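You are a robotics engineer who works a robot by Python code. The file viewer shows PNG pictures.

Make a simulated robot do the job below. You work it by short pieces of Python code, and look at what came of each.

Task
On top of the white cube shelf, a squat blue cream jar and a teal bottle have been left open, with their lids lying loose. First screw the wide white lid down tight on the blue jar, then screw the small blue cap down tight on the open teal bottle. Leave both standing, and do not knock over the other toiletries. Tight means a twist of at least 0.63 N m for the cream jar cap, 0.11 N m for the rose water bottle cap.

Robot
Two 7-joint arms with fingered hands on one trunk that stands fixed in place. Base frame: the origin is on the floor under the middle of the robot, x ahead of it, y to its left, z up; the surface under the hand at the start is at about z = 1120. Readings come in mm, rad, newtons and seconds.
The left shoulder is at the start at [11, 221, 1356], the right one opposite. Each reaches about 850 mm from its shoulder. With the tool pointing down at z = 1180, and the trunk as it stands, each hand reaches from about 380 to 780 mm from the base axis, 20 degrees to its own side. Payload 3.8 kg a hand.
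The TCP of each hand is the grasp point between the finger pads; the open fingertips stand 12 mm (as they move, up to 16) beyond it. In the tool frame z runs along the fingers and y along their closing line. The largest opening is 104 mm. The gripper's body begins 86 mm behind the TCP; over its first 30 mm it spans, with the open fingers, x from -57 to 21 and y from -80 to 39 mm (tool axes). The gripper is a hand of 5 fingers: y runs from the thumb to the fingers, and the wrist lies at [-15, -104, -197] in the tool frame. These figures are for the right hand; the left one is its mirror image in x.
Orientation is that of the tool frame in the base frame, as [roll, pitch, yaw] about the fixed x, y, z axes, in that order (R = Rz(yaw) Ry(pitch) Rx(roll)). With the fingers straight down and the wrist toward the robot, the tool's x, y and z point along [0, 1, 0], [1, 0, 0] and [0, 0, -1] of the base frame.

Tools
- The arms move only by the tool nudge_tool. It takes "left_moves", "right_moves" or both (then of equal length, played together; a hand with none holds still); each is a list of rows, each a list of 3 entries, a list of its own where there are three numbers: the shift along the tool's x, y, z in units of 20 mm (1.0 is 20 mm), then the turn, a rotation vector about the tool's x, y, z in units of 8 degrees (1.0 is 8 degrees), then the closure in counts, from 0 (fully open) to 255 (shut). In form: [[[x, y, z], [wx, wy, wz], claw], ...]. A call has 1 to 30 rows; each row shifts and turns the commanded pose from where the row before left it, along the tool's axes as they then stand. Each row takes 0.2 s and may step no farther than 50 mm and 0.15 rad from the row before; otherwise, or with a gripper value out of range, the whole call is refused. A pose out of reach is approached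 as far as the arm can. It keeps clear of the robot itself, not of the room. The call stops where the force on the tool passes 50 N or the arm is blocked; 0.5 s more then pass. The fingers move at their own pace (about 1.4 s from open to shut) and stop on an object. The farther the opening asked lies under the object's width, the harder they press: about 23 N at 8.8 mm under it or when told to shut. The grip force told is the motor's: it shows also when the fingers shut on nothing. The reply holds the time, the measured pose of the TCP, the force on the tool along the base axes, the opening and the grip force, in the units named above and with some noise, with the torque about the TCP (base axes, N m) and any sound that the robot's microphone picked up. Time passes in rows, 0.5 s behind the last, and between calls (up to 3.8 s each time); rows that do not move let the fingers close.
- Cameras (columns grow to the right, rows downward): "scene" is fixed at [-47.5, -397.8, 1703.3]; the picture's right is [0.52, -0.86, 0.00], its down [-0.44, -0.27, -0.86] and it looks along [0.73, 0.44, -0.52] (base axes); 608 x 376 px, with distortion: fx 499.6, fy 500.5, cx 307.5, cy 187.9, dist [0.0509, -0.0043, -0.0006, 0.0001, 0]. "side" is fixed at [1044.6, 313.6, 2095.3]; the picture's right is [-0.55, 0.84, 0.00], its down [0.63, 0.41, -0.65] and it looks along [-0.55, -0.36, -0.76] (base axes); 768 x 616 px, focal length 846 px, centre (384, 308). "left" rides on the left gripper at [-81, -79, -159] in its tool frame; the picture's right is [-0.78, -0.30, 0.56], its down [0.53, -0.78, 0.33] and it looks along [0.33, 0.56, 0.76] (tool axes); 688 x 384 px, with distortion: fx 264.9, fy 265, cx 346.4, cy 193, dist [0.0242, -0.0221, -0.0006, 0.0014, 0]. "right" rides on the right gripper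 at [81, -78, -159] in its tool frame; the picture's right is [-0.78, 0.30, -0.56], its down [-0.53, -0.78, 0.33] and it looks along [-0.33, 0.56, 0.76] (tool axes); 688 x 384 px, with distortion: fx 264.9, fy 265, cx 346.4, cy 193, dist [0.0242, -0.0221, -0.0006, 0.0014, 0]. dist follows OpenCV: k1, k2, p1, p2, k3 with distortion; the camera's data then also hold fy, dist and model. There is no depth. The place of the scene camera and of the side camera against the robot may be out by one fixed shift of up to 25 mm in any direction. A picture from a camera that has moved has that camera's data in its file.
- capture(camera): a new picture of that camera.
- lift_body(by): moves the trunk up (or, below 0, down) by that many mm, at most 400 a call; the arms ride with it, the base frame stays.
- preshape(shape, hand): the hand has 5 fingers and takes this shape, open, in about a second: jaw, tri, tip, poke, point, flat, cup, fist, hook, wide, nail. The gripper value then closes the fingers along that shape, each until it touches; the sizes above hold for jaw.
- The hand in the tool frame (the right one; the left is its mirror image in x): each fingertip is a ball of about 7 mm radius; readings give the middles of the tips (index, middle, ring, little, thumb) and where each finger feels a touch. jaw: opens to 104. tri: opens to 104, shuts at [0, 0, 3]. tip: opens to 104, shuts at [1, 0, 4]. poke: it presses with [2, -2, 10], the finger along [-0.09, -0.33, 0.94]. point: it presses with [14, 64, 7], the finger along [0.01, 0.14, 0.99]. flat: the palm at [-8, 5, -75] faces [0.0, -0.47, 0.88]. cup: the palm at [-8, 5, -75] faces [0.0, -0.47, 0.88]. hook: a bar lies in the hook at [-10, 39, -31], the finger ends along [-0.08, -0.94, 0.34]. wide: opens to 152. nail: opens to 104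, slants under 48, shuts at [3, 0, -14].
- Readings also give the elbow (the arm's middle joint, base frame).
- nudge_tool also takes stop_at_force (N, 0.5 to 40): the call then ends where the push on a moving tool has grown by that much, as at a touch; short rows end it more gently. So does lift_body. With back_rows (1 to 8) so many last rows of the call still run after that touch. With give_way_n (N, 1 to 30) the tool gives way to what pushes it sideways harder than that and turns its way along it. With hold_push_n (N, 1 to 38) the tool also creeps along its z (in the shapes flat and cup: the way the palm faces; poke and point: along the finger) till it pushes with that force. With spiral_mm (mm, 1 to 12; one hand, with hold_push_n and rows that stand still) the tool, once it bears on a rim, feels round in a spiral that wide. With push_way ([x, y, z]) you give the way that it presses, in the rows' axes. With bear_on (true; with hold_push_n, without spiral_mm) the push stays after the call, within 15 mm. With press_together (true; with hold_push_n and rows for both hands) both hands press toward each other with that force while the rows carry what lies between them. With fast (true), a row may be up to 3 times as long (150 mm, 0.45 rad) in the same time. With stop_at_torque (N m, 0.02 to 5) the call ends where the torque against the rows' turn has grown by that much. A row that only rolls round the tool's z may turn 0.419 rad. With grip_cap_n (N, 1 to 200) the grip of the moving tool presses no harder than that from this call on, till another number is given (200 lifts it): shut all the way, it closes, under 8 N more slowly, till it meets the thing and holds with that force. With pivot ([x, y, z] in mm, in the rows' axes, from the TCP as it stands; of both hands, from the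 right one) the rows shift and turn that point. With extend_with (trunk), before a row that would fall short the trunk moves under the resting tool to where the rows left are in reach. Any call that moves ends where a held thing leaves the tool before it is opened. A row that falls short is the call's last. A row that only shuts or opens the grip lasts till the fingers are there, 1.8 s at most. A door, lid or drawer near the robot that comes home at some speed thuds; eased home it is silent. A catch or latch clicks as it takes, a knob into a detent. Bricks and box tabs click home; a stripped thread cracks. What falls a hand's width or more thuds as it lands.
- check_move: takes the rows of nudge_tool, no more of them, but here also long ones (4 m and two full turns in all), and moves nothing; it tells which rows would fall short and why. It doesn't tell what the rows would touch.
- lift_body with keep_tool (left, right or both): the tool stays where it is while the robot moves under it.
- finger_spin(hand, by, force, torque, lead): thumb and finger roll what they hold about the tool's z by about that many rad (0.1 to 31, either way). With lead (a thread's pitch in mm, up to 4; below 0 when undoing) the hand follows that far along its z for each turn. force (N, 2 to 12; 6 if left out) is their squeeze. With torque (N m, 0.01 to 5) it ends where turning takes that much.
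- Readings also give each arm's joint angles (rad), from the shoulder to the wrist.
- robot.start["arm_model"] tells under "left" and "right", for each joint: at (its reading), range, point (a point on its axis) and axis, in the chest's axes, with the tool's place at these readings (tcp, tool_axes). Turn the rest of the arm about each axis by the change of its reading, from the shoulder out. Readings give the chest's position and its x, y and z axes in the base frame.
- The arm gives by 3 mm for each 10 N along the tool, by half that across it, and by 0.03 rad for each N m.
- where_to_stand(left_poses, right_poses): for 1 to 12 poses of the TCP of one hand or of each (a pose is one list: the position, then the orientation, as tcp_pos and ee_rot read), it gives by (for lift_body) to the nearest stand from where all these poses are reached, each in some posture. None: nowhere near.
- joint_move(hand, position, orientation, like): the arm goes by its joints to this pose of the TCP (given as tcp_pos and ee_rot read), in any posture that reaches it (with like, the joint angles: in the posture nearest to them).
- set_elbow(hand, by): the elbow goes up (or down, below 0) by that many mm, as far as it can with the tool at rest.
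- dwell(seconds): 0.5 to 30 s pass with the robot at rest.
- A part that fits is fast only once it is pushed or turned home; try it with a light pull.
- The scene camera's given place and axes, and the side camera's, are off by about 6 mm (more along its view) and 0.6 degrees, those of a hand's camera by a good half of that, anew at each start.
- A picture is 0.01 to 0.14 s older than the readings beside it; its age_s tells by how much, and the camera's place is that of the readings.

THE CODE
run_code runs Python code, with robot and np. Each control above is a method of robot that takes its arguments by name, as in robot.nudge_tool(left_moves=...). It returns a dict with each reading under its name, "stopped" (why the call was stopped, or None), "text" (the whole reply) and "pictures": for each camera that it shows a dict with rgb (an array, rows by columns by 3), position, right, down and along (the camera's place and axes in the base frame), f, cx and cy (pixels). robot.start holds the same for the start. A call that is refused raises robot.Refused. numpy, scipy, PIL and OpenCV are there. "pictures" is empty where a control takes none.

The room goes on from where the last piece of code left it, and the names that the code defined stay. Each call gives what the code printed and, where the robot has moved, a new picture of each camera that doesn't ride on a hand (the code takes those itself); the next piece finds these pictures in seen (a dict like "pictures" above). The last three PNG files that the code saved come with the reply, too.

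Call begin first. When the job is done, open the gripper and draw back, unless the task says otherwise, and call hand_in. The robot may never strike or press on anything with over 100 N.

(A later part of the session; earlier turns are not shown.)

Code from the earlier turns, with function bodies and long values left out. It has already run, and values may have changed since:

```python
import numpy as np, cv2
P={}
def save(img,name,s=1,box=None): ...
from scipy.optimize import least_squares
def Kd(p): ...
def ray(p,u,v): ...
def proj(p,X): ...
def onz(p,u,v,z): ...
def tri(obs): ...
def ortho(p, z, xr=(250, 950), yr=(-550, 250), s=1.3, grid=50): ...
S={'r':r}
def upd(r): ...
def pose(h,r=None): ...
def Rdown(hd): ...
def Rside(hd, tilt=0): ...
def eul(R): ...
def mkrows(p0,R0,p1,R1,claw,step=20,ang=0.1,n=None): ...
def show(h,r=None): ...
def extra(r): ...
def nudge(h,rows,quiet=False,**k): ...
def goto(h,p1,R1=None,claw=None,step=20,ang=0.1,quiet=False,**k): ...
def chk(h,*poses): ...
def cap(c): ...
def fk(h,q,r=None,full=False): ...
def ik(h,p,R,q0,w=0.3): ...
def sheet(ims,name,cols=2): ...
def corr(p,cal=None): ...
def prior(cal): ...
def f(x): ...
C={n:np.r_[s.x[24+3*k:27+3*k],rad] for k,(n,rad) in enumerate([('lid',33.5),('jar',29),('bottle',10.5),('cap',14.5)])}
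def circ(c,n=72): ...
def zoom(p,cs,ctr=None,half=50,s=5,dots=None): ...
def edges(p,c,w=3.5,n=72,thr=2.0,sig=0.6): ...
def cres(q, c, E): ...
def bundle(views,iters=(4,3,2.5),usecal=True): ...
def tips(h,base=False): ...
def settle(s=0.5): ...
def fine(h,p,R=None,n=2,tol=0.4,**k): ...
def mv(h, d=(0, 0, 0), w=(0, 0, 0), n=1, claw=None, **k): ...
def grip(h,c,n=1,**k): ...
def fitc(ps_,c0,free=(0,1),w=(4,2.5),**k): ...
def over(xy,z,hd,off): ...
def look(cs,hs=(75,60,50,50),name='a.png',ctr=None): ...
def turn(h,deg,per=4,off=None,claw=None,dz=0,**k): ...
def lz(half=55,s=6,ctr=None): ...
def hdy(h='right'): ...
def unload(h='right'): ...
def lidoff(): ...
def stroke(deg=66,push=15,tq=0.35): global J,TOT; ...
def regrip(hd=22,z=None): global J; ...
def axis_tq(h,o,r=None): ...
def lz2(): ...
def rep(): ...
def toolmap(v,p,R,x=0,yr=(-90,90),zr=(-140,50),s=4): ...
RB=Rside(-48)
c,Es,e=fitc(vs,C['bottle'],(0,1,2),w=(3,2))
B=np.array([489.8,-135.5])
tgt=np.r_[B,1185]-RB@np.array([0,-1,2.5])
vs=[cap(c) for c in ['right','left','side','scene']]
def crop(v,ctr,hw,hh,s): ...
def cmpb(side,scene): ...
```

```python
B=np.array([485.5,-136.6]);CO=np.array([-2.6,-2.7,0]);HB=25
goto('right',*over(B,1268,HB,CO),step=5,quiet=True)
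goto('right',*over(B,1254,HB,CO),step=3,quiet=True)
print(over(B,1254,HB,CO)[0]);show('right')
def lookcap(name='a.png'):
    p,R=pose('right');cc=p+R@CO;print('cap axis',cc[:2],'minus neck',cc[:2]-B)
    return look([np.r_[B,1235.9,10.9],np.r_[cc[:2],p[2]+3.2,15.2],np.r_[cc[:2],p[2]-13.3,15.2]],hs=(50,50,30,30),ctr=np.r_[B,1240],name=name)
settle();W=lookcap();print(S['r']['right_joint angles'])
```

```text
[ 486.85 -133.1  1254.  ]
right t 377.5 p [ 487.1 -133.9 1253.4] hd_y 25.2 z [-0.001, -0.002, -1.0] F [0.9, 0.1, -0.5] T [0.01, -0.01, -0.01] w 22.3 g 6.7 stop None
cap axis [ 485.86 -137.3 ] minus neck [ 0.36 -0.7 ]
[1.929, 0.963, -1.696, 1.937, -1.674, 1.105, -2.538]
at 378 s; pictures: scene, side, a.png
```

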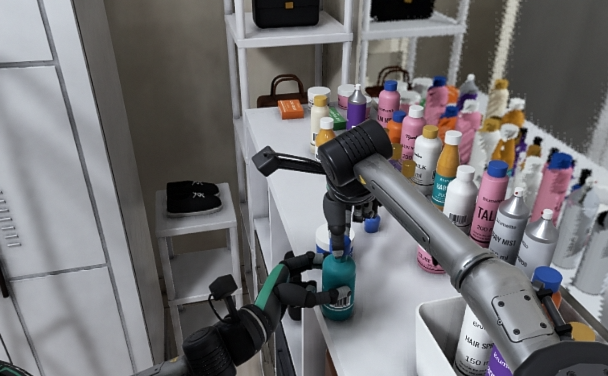

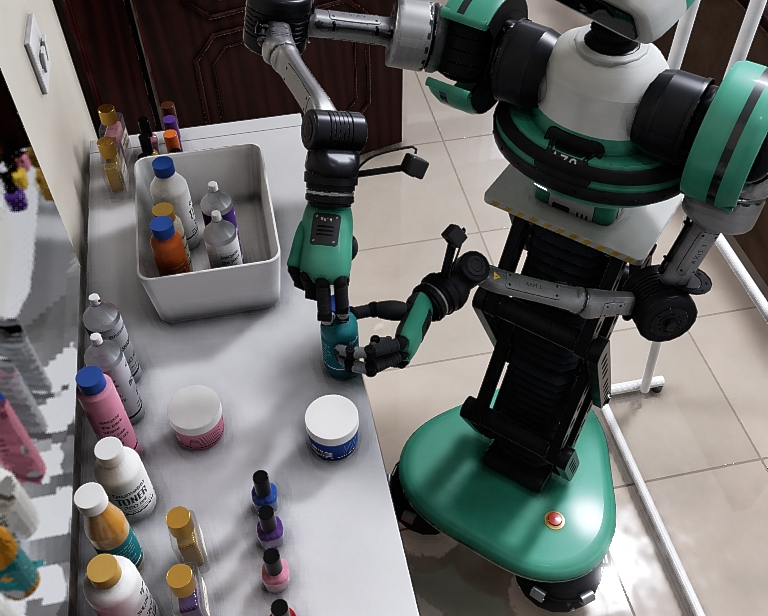

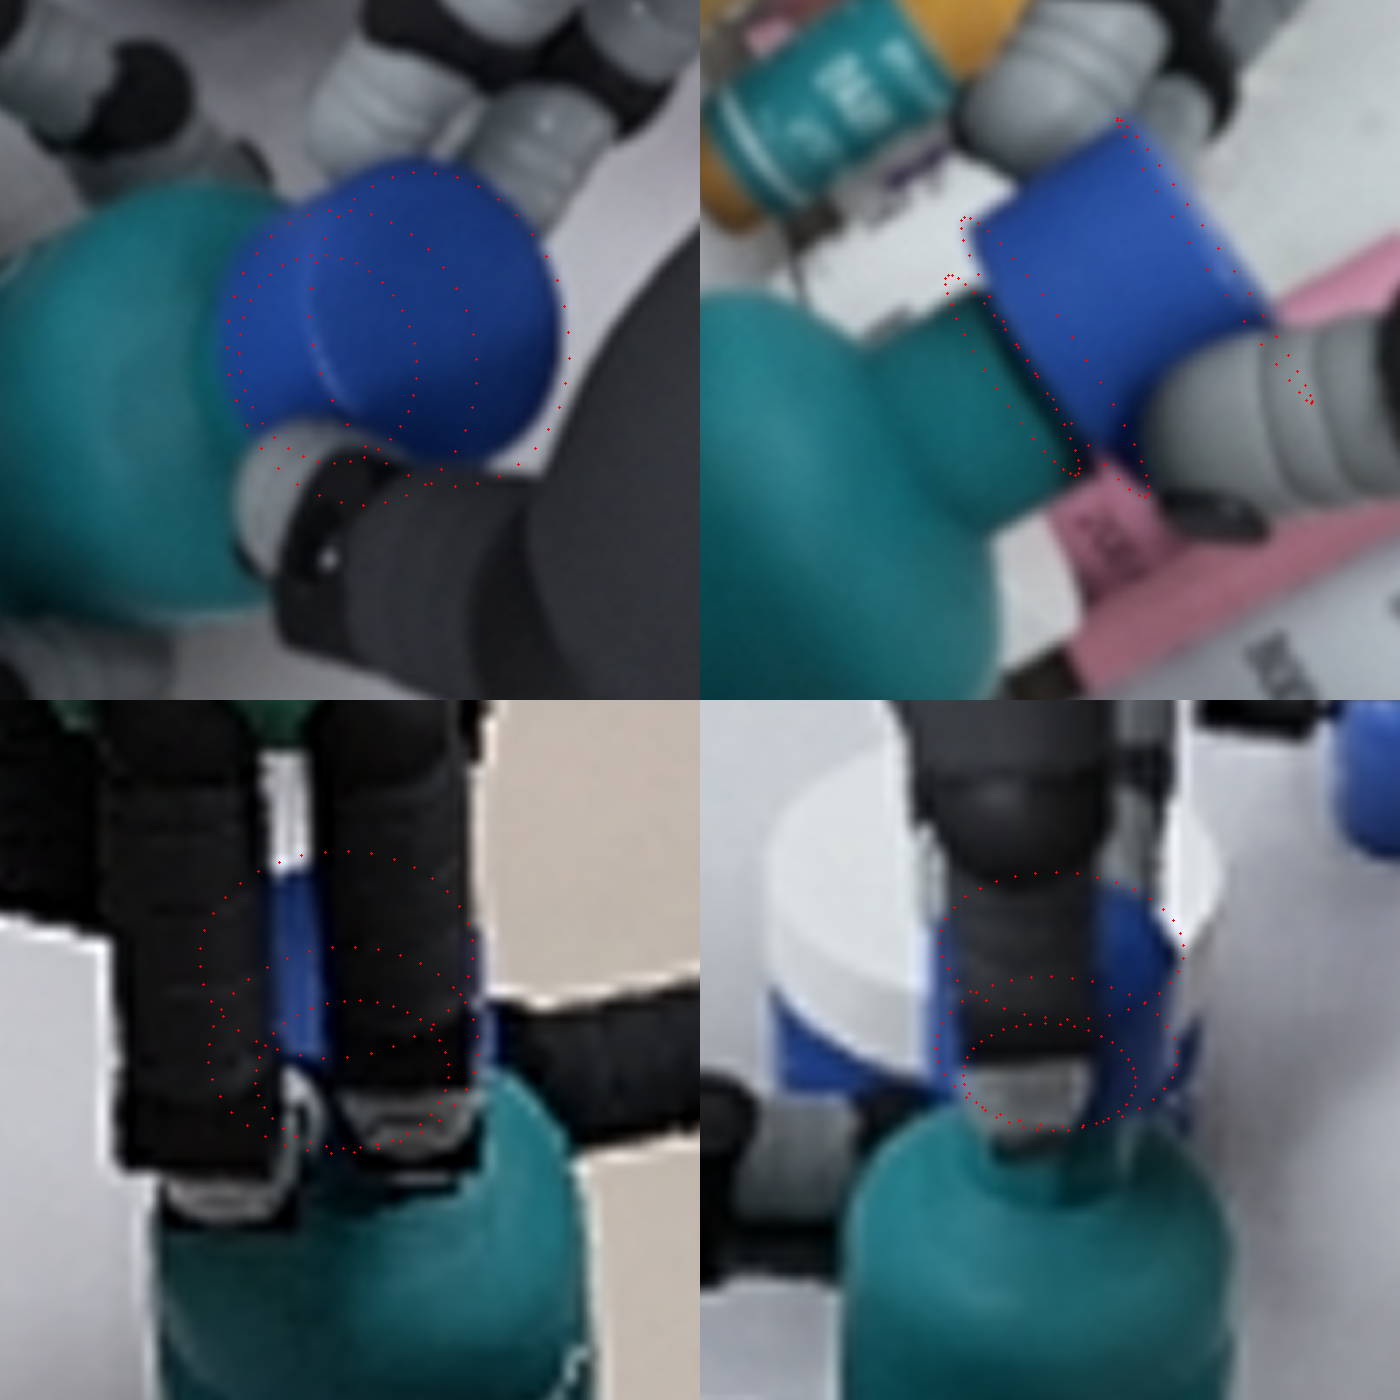

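```python
CO=np.array([-1.5,-1.7,0])
mv('right',(-0.8,-0.7,-1.5),n=2)
r=mv('right',(0,0,-13),n=18,stop_at_force=2.5)
grip('right',255,n=3)
W=lookcap()
```

```text
right t 378.6 p [ 486.2 -133.3 1252.2] hd_y 25.2 z [-0.001, -0.002, -1.0] F [-0.3, 0.0, -0.1] T [0.05, -0.03, -0.01] w 22.8 g 7.1 stop None
   | left_touch: [[-8.1, 21.0, 3.0], [9.1, 20.5, 1.9], -, -, [0.3, -28.6, 2.6]]
   | right_touch: [[7.1, 12.4, 4.4], [-6.8, 13.7, 3.9], -, -, [-0.7, -16.3, 3.1]]
   | right joints allow a turn about the tool's z of: [3.142, -0.175]
right t 382.6 p [ 485.8 -133.  1242.2] hd_y 25.2 z [-0.001, -0.002, -1.0] F [-0.1, 0.3, 2.3] T [0.03, -0.03, 0.0] w 22.9 g 8.1 stop stopped in row 18 (right hand): the force on the tool changed by as much as was asked; the commanded pose now lies on the row's line, as far along as the tool got
   | left_touch: [[-8.8, 20.8, 2.7], [8.5, 21.0, 2.1], -, -, [-1.4, -29.0, 1.8]]
   | right_touch: [[5.1, 12.3, 4.3], [-6.8, 12.7, 4.6], -, -, [0.5, -16.0, 2.8]]
   | right joints allow a turn about the tool's z of: [5.934, -0.175]
   | stopped in row 18 (right hand): the force on the tool changed by as much as was asked; the commanded pose now lies on the row's line, as far along as the tool got
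right t 383.3 p [ 485.8 -133.  1242. ] hd_y 24.9 z [-0.002, 0.0, -1.0] F [0.4, 0.5, 2.6] T [0.03, -0.06, -0.03] w 23.1 g 7.1 stop None
   | left_mean force: [0.51, 0.23, -0.16]
   | left_touch: [[-8.8, 20.6, 3.6], [9.0, 20.6, 2.4], -, -, [-0.9, -28.8, 2.2]]
   | right_mean force: [-0.19, 0.08, 2.02]
   | right_touch: [[6.5, 11.8, 3.6], [-7.8, 13.3, 4.4], -, -, [-0.7, -15.2, 3.5]]
   | right joints allow a turn about the tool's z of: [5.934, -0.175]
cap axis [ 484.89 -135.08] minus neck [-0.61  1.52]
at 383 s; pictures: scene, side, a.png
```

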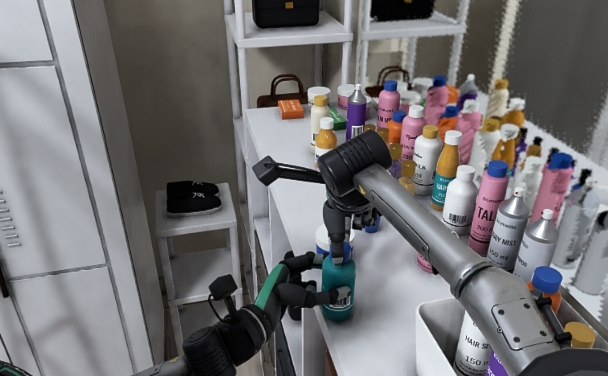

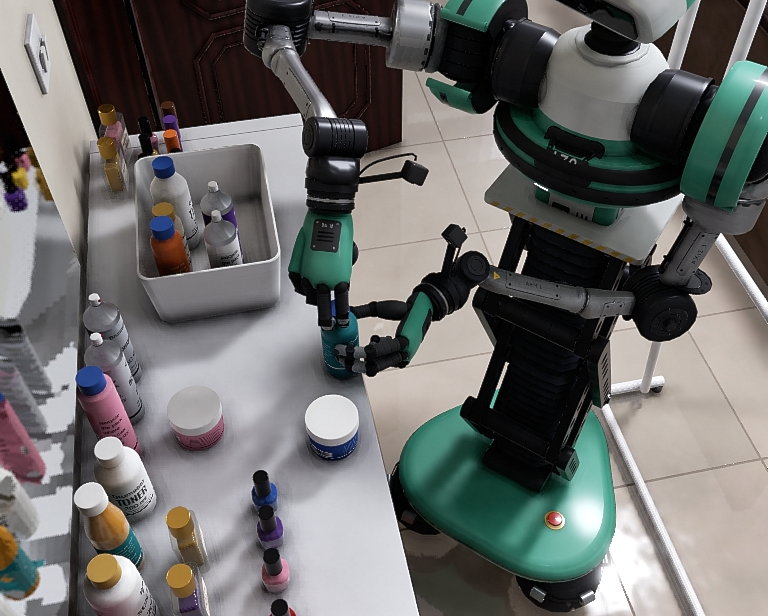

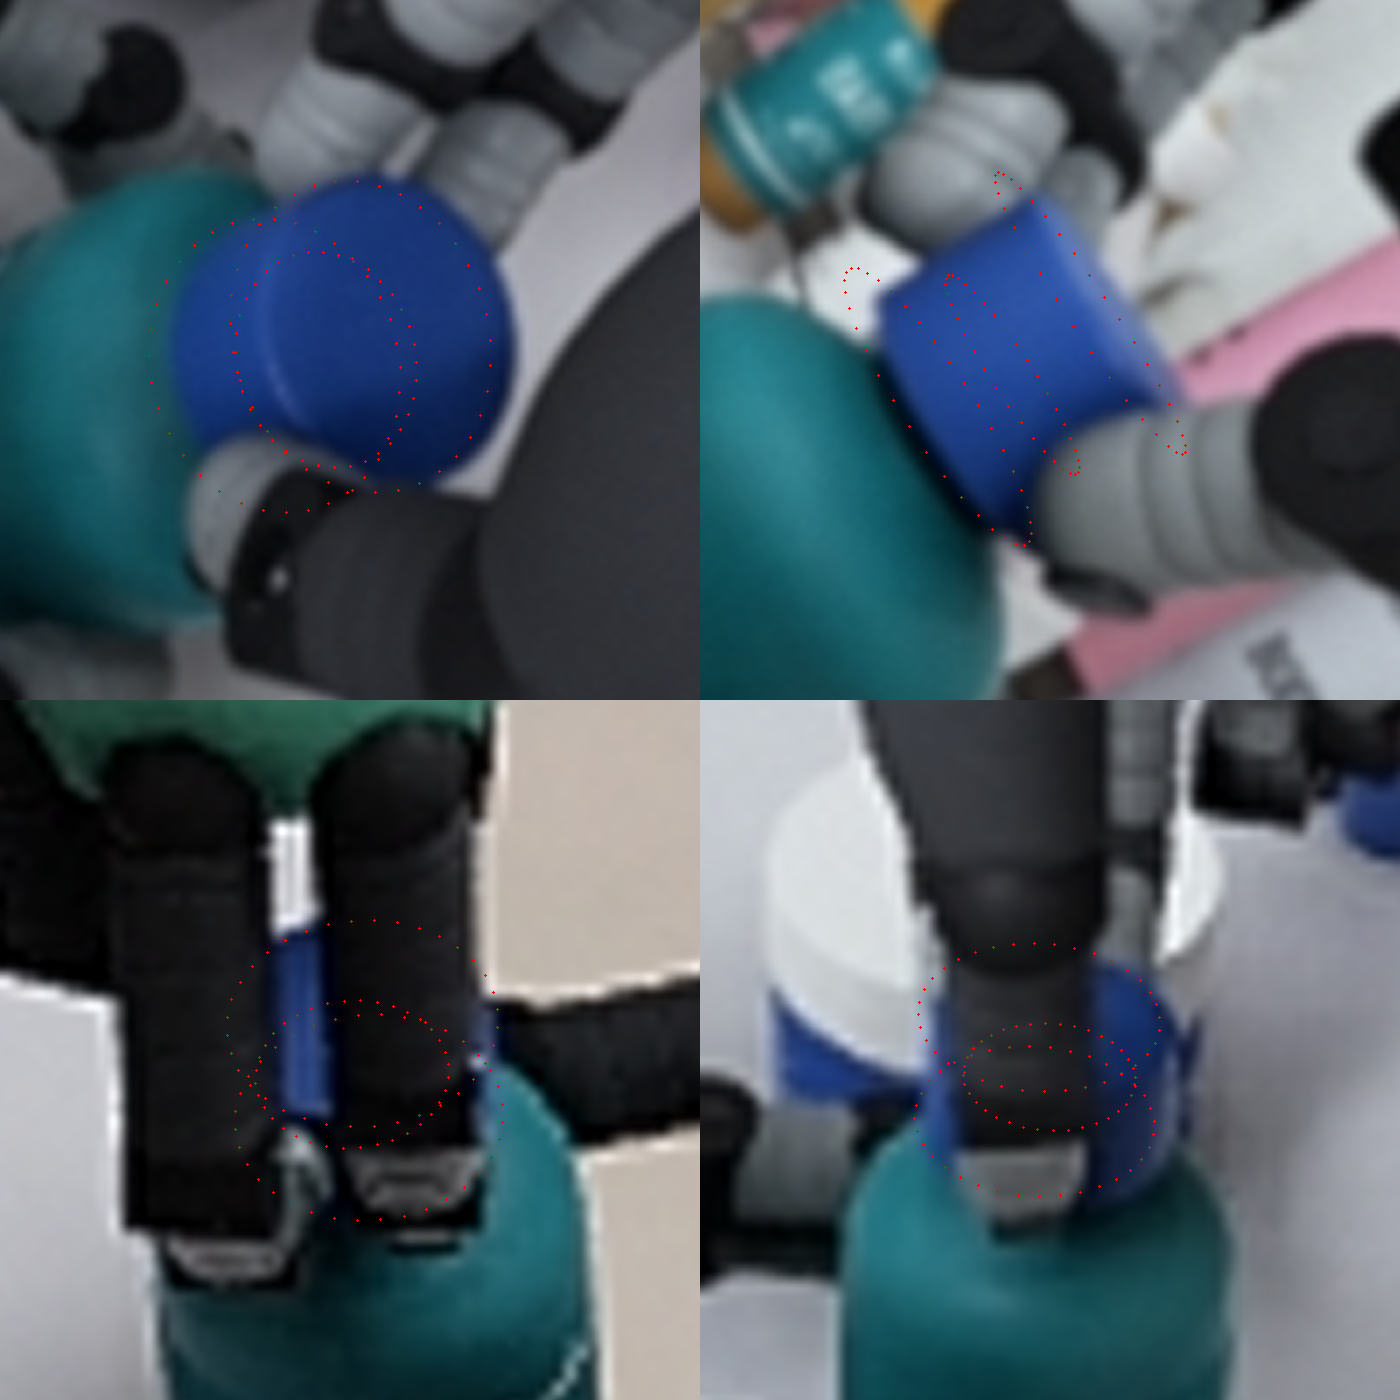

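```python
CO=np.array([-2.5,-2.4,0]);BO=np.array([0,-3.3,2.0])
def lzc(half=50,s=6):
    v=cap('left'); return zoom(v,[],ctr=proj(corr(v),np.r_[B,1222])[0],half=half,s=s)
def tqmean(n=6,o=None):
    a=[]
    for i in range(n):
        r=settle(0.5);a.append((axis_tq('right',CO if o is None else o),axis_tq('left',BO)))
    return np.mean(a,0)
print('zero',tqmean())
ims=[lzc()];TOT=0
for i in range(2):
    h0=hdy();r=turn('right',35,per=3.5,off=CO,hold_push_n=2.5,stop_at_torque=0.1);TOT+=h0-hdy();ims.append(lzc())
    if r['stopped']: break
print(tqmean(4),TOT,tips('right'));sheet(ims,'a.png',3)
```

```text
zero [-0.03  0.01]
right t 388.9 p [ 487.8 -135.1 1242.9] hd_y -10.2 z [0.007, 0.001, -1.0] F [0.3, 1.1, 2.4] T [-0.01, 0.01, 0.03] w 22.5 g 9.7 stop None
   | left_touch: [[-8.5, 19.9, 3.6], [9.2, 20.5, 2.2], -, -, [-0.4, -28.4, 1.9]]
   | right_touch: [[4.7, 12.5, 3.6], [-8.4, 13.2, 3.9], -, -, [-1.7, -15.5, 3.4]]
   | right joints allow a turn about the tool's z of: [5.236, -0.873]
right t 391.5 p [ 488.7 -136.8 1241.3] hd_y -44.9 z [0.001, 0.0, -1.0] F [-0.1, 1.6, 2.9] T [-0.03, -0.06, 0.0] w 22.4 g 10.1 stop None
   | left_touch: [[-8.0, 19.9, 2.7], [8.4, 20.0, 1.9], -, -, [0.1, -29.4, 2.6]]
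   | right_touch: [[4.5, 11.3, 3.9], [-6.4, 13.7, 3.3], -, -, [-1.0, -17.1, 3.2]]
   | right joints allow a turn about the tool's z of: [4.712, -1.396]
[ 0.   -0.03] 69.78638465587284 [[  9.2  14.8   3.9]
 [ -8.9  18.7   4.2]
 [-24.7  -4.6 -66.2]
 [-36.5  -5.  -71. ]
 [ -0.6 -21.8   2.7]]
at 394 s; pictures: scene, side, a.png
```

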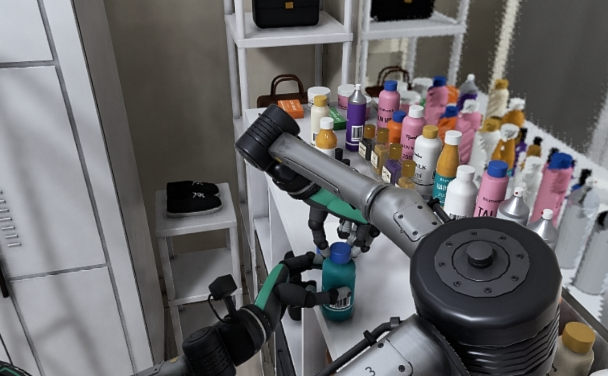

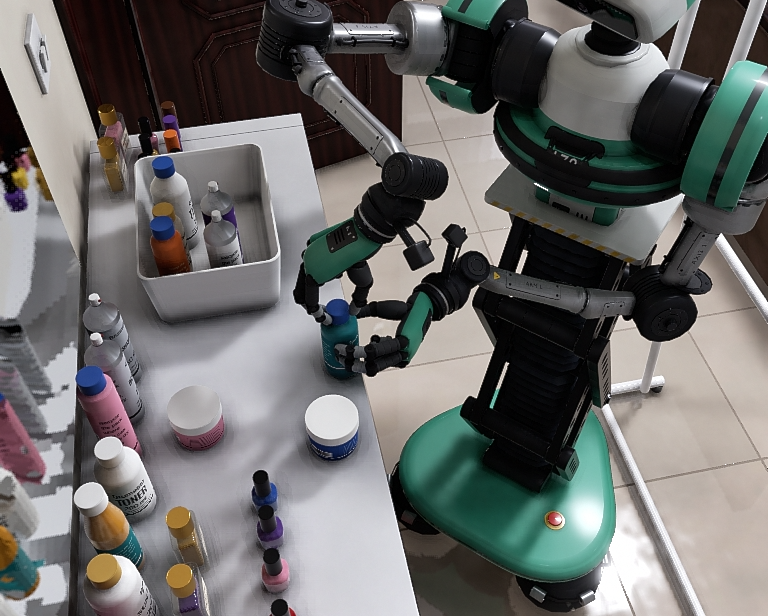

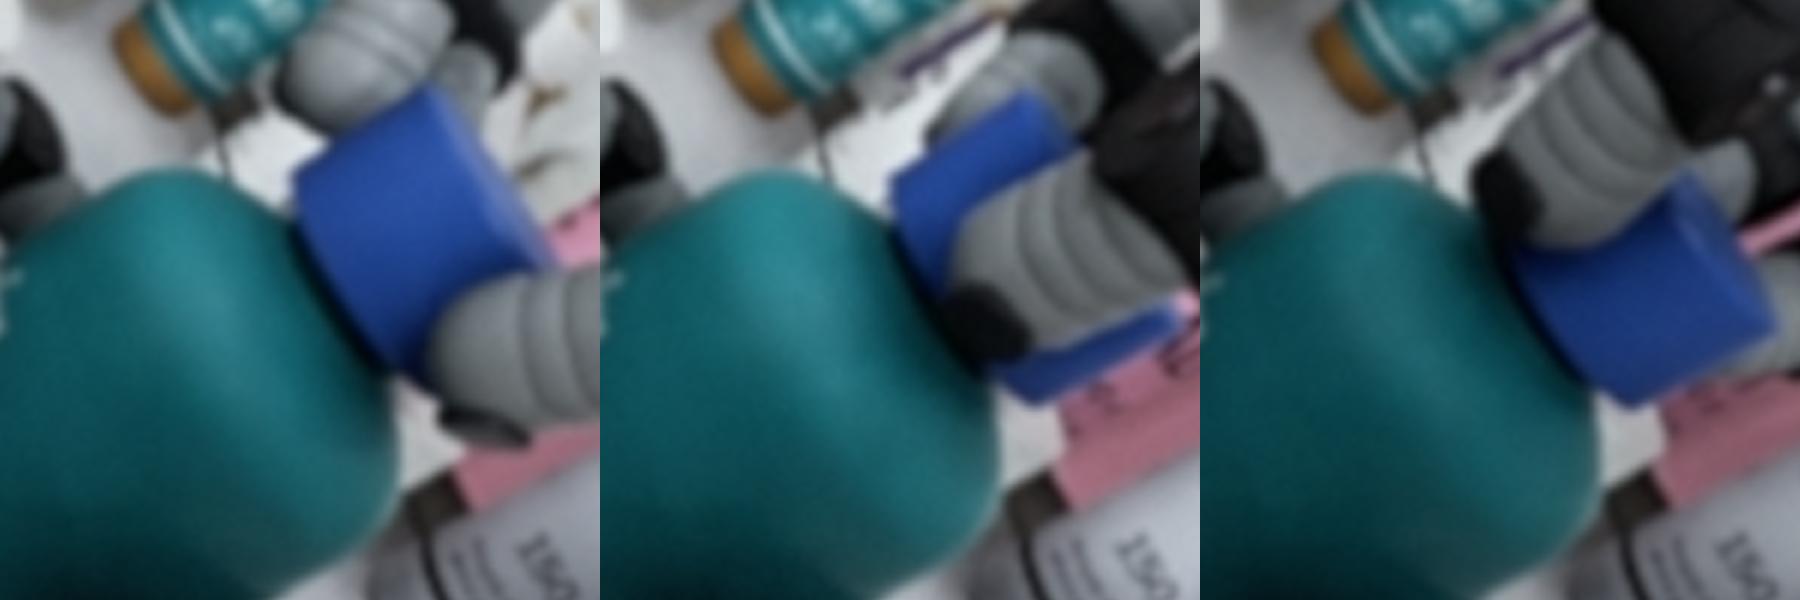

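```python
def capoff():
    t=tips('right');a=t[[0,1,4],:2]
    s=least_squares(lambda c:np.linalg.norm(a-c[:2],axis=1)-c[2],[0,-2,20]);return np.r_[s.x[:2],0]
def regripc(z,hd=25):
    global CO
    grip('right',255,n=6,hold_push_n=1,quiet=True)
    grip('right',135,n=2,quiet=True)
    goto('right',*over(B,z,hd,np.array([0,-1.8,0])),ang=0.12,quiet=True)
    fine('right',*over(B,z,hd,np.array([0,-1.8,0])),n=1,tol=1.5)
    grip('right',255,n=4,grip_cap_n=13,quiet=True);show('right')
    CO=capoff();print('CO',CO)
def strokec(deg=70,tq=0.09):
    global TOT
    h0=hdy();r=turn('right',deg,per=3,off=CO,hold_push_n=2,stop_at_torque=tq);TOT+=h0-hdy()
    print('TOT',TOT,'tq',tqmean(4));return r
ims=[]
for i in range(2):
    regripc(1242-0.5*i);ims.append(lzc())
    r=strokec();ims.append(lzc())
    if r['stopped']: break
sheet(ims,'a.png',2)
```

```text
right t 399.8 p [ 485.  -136.9 1243.4] hd_y 25.0 z [-0.001, 0.008, -1.0] F [0.1, 0.4, 0.5] T [-0.01, -0.01, 0.0] w 48.8 g 0.2 stop None
right t 402.2 p [ 485.1 -137.  1243. ] hd_y 25.0 z [-0.002, 0.009, -1.0] F [-0.4, 0.3, 0.2] T [0.0, 0.0, -0.03] w 21.5 g 12.6 stop None
CO [ 0.37 -0.96  0.  ]
right t 407.5 p [ 485.2 -137.  1242.1] hd_y -44.9 z [-0.001, 0.007, -1.0] F [1.8, 1.0, 1.8] T [-0.04, -0.03, 0.0] w 21.8 g 13.2 stop None
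   | left_touch: [[-8.9, 19.5, 3.9], [9.8, 20.1, 2.2], -, -, [-0.1, -28.2, 2.6]]
   | right_touch: [[5.9, 12.3, 3.4], [-6.7, 12.8, 3.8], -, -, [-0.3, -16.2, 3.4]]
   | right joints allow a turn about the tool's z of: [4.712, -1.396]
TOT 139.74242842904565 tq [ 0.04 -0.01]
right t 416.0 p [ 486.8 -136.8 1241.1] hd_y 24.9 z [0.002, -0.0, -1.0] F [-0.8, -0.5, 0.9] T [0.02, 0.01, -0.01] w 49.1 g 0.0 stop None
right t 418.1 p [ 487.2 -136.8 1240.9] hd_y 24.9 z [0.002, -0.0, -1.0] F [0.5, 0.4, 0.1] T [0.02, -0.06, 0.0] w 22.9 g 9.1 stop None
CO [-0.6  -0.42  0.  ]
right t 423.3 p [ 486.  -139.3 1239.8] hd_y -45.0 z [-0.004, -0.0, -1.0] F [0.6, 0.3, 1.6] T [-0.04, 0.01, 0.02] w 21.8 g 12.7 stop None
   | left_touch: [[-8.5, 21.8, 3.9], [8.7, 21.8, 2.3], -, -, [-0.5, -29.2, 2.6]]
   | right_touch: [[7.0, 13.9, 3.7], [-6.7, 13.0, 3.2], -, -, [1.2, -17.0, 2.2]]
   | right joints allow a turn about the tool's z of: [4.712, -1.396]
TOT 209.64381633205227 tq [ 0.02 -0.02]
at 425 s; pictures: scene, side, a.png
```

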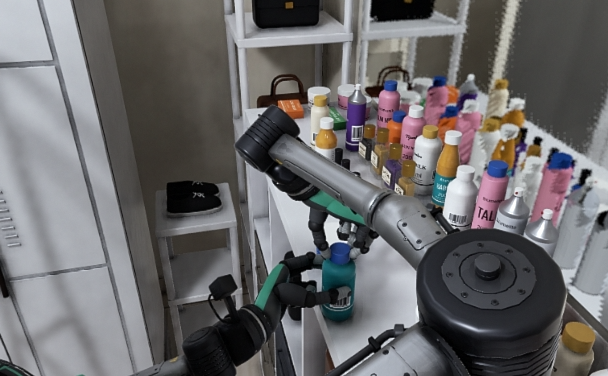

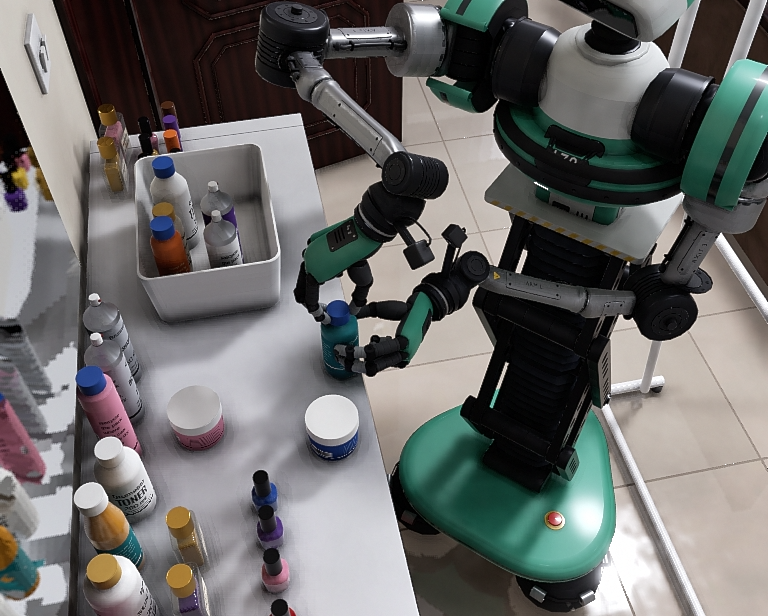

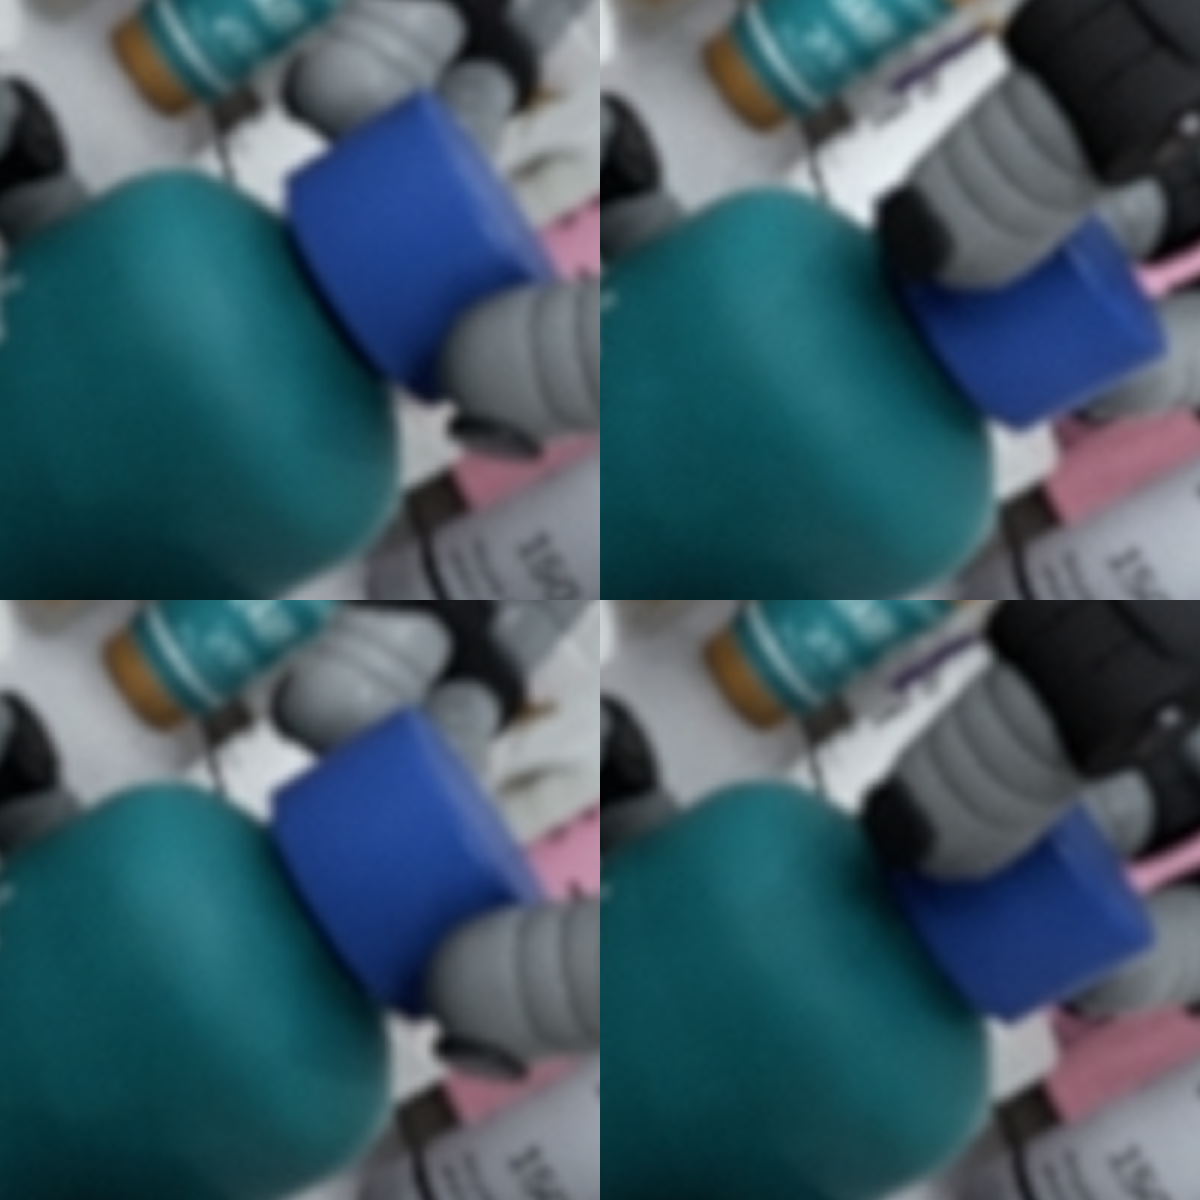

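```python
regripc(1241);grip('right',255,n=3,quiet=True);ims=[lzc()]
print('zero',tqmean(8))
h0=hdy();r=turn('right',60,per=2,off=CO,hold_push_n=1.5,stop_at_torque=0.07);TOT+=h0-hdy()
print('TOT',TOT,'tq',tqmean(6));ims.append(lzc());sheet(ims,'a.png',2)
```

```text
right t 431.9 p [ 485.9 -135.4 1241. ] hd_y 24.9 z [0.004, -0.002, -1.0] F [0.0, -0.1, -0.1] T [0.02, -0.01, -0.01] w 48.4 g 0.1 stop None
right t 434.1 p [ 486.2 -135.3 1240.8] hd_y 24.9 z [0.005, 0.001, -1.0] F [0.1, 0.9, 0.3] T [0.07, -0.02, -0.04] w 21.9 g 11.2 stop None
CO [-0.94 -3.02  0.  ]
zero [-0.    0.01]
right t 445.1 p [ 488.6 -137.8 1240.4] hd_y -20.4 z [-0.001, 0.007, -1.0] F [0.4, 0.2, 0.4] T [0.03, 0.0, 0.1] w 20.6 g 12.8 stop stopped in row 24 (right hand): the torque grew by the amount asked; the commanded pose is now the measured one
   | left_touch: [[-9.7, 20.2, 3.6], [8.5, 20.9, 2.3], -, -, [-1.3, -28.3, 3.0]]
   | right_touch: [[7.0, 9.9, 3.1], [-6.4, 10.4, 3.9], -, -, [-1.0, -18.2, 2.7]]
   | right joints allow a turn about the tool's z of: [5.061, -1.047]
   | stopped in row 24 (right hand): the torque grew by the amount asked; the commanded pose is now the measured one
TOT 255.02162806855114 tq [ 0.07 -0.08]
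at 448 s; pictures: scene, side, a.png
```

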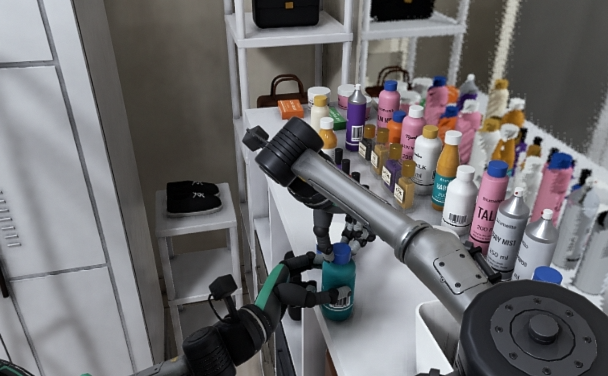

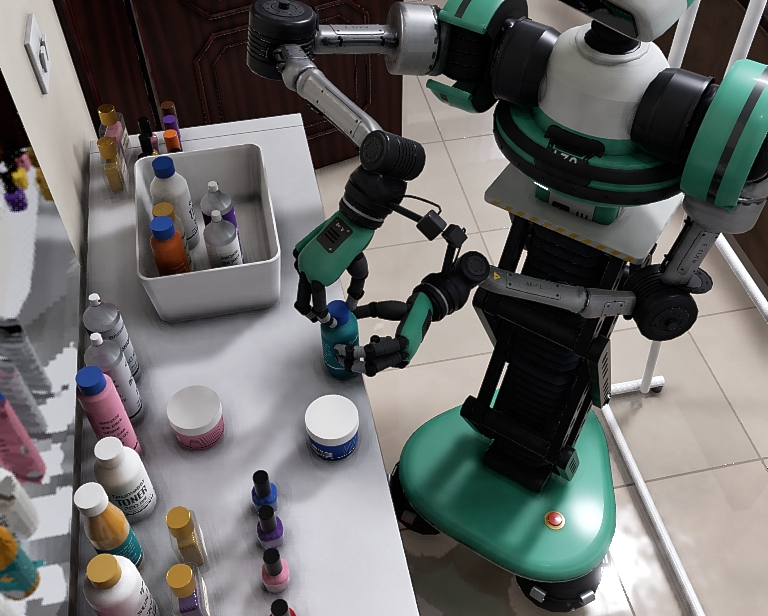

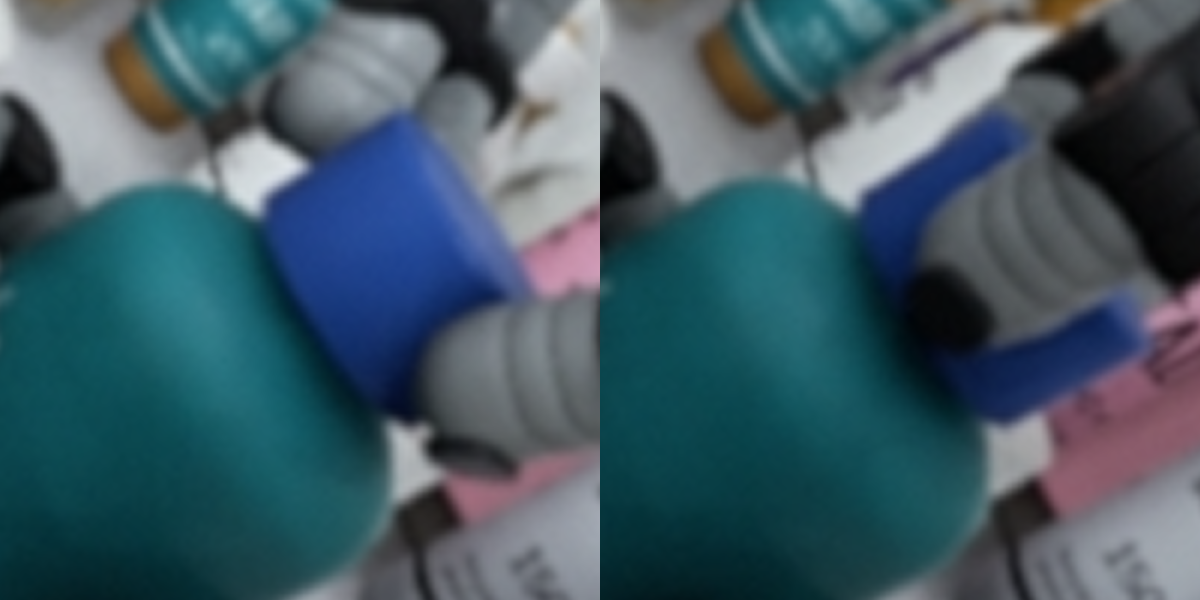

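```python
grip('right',255,n=3,grip_cap_n=18,quiet=True);show('right');CO=capoff();print(CO)
for i in range(7):
    r=turn('right',2.5,per=1.25,off=CO,quiet=True,stop_at_torque=0.12)
    for l in r['text'].splitlines():
        if any(k in l.lower() for k in('sound','heard','crack','click')): print(l)
    t=tqmean(5);print('hd %.1f'%hdy(),np.round(t,3).tolist(),r['right_finger_force'],r['right_ft_force'],r['stopped'])
    if (t[0]-t[1])/2>0.143 or r['stopped']: break
t=tqmean(10);print(np.round(t,3).tolist());extra(S['r'])
W=look([],hs=(60,70,35,35),ctr=np.r_[B,1225])
```

```text
right t 449.0 p [ 488.2 -137.8 1240.5] hd_y -20.6 z [0.0, 0.008, -1.0] F [0.7, 0.3, 0.2] T [0.01, -0.07, 0.09] w 18.5 g 17.8 stop None
[-2.1  -2.28  0.  ]
hd -23.2 [0.06, -0.063] 18.0 [1.6, 0.9, 1.1] None
hd -25.7 [0.089, -0.104] 18.1 [0.5, 0.6, 1.3] None
hd -28.1 [0.086, -0.084] 18.2 [1.5, 0.2, -0.3] None
hd -30.4 [0.12, -0.122] 17.7 [0.1, 0.0, 1.4] None
hd -33.2 [0.154, -0.149] 17.7 [0.3, 0.4, 0.3] None
[0.141, -0.136]
   | left_mean force: [-0.22, -0.56, 0.34]
   | left_touch: [[-9.3, 19.7, 3.7], [8.6, 21.0, 2.2], -, -, [-0.1, -29.3, 3.2]]
   | right_mean force: [0.43, 0.77, 0.84]
   | right_touch: [[6.2, 10.8, 5.1], [-6.9, 11.8, 3.9], -, -, [-1.1, -18.1, 2.4]]
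at 471 s; pictures: scene, side, a.png
```

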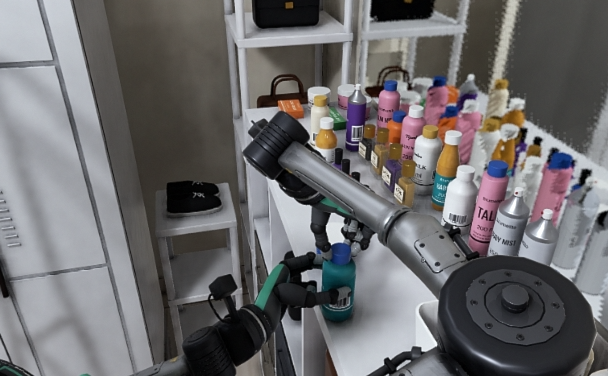

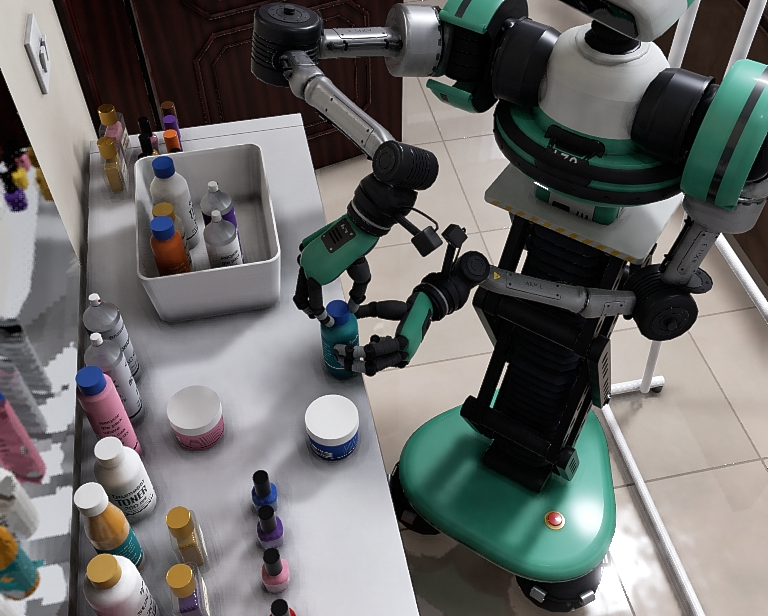

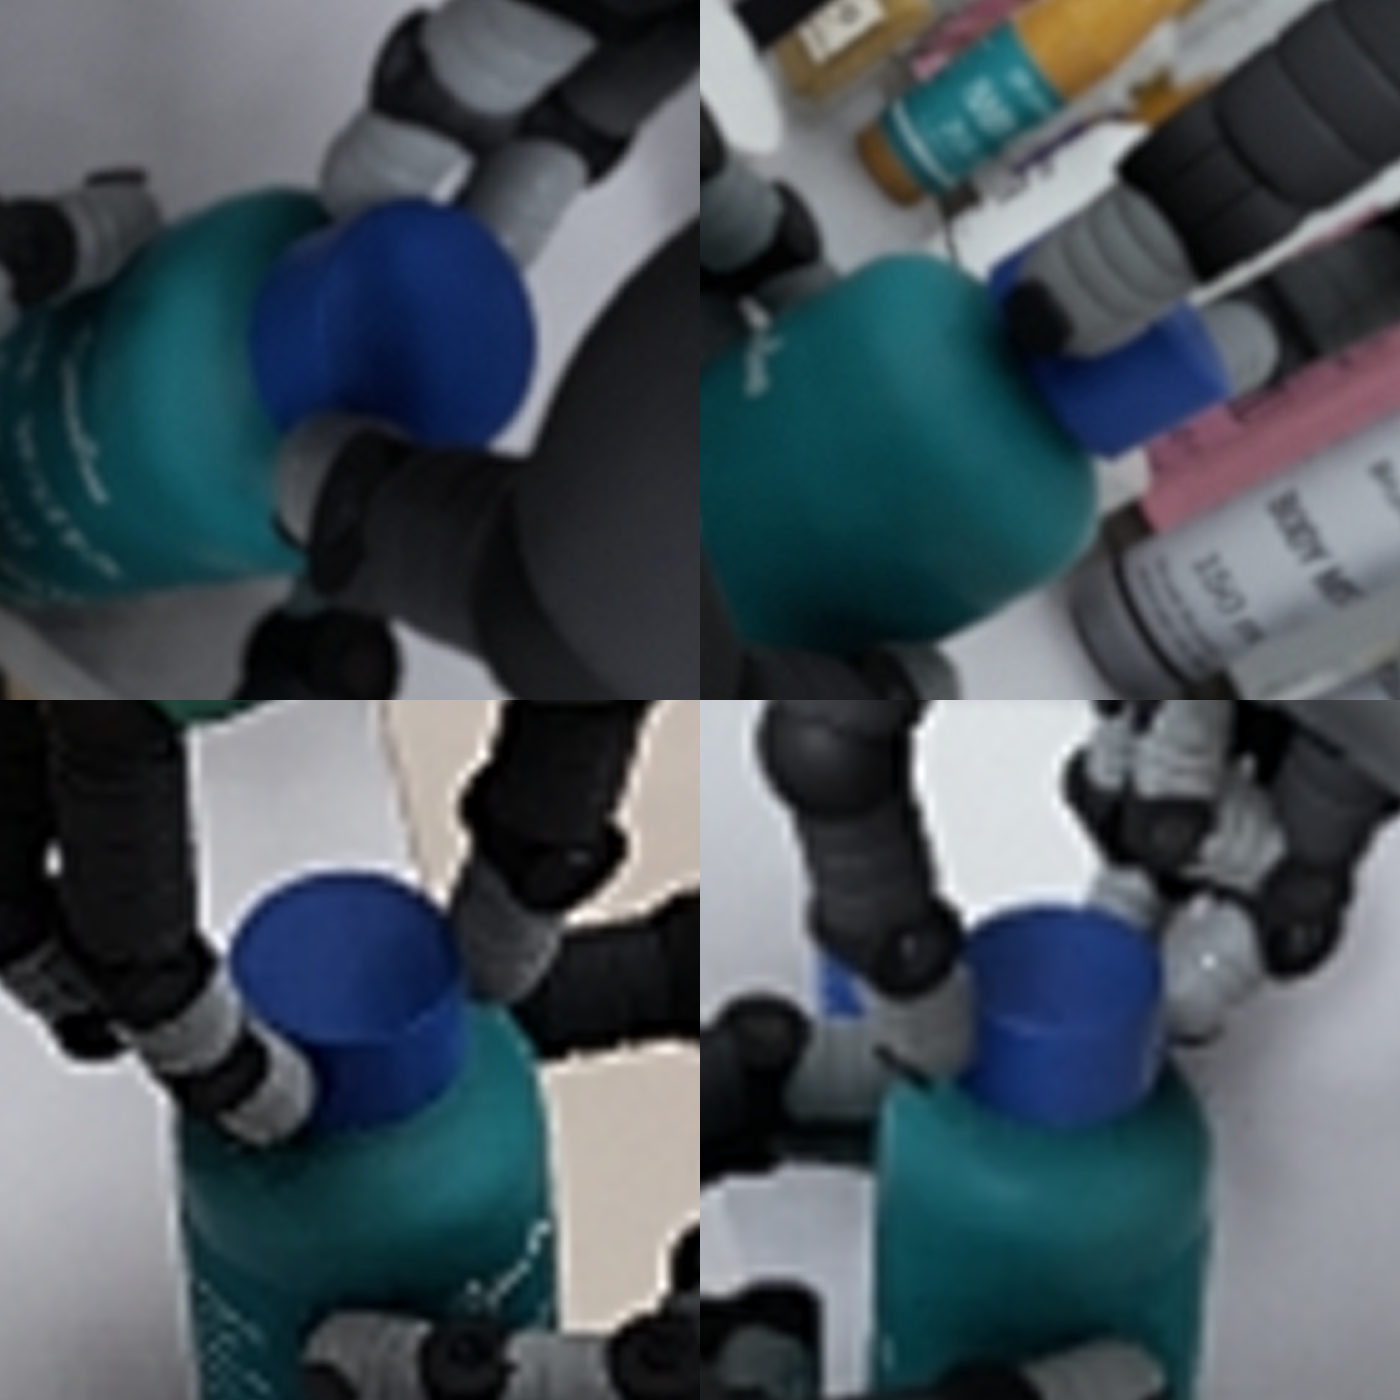

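```python
turn('right',-4,per=1,off=CO,quiet=True);print(tqmean(4))
grip('right',125,n=3,quiet=True)
mv('right',(0,0,50),n=8)
grip('left',55,n=4)
p,R=pose('left');r=goto('left',p-R[:,2]*75,step=5,stop_at_force=3)
goto('right',(470,-150,1340),Rdown(0),step=12,quiet=True)
settle()
vs=[cap(c) for c in ['right','left','side','scene']]
sheet([zoom(v,[],ctr=proj(corr(v),np.r_[520,-115,1190])[0],half=h_,s=350/h_) for v,h_ in zip(vs,[100,140,90,70])],'a.png',2)
```

```text
[ 0.08 -0.08]
right t 477.8 p [ 488.6 -137.3 1289.6] hd_y -29.7 z [-0.0, 0.007, -1.0] F [0.9, -0.2, -0.1] T [0.03, -0.01, 0.0] w 52.1 g 0.0 stop None
   | left_touch: [[-9.0, 19.4, 3.4], [7.9, 20.9, 1.9], -, -, [0.2, -28.8, 2.6]]
   | right joints allow a turn about the tool's z of: [1.745, -1.222]
left t 479.8 p [ 487.6 -133.9 1185.6] hd_y 42.2 z [0.671, -0.741, 0.002] F [-0.1, -0.7, 0.6] T [0.0, 0.0, 0.02] w 82.5 g 0.0 stop None
   | left_mean force: [-0.14, 0.14, -0.22]
   | right_mean force: [0.0, 0.05, 0.03]
   | left joints allow a turn about the tool's z of: [6.283, -0.524]
left t 483.2 p [ 437.9  -77.7 1185.9] hd_y 42.2 z [0.671, -0.741, 0.002] F [-0.9, 0.6, 0.4] T [0.04, 0.01, -0.02] w 82.5 g 0.1 stop None
   | left joints allow a turn about the tool's z of: [6.109, -0.698]
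at 486 s; pictures: scene, side, a.png
```

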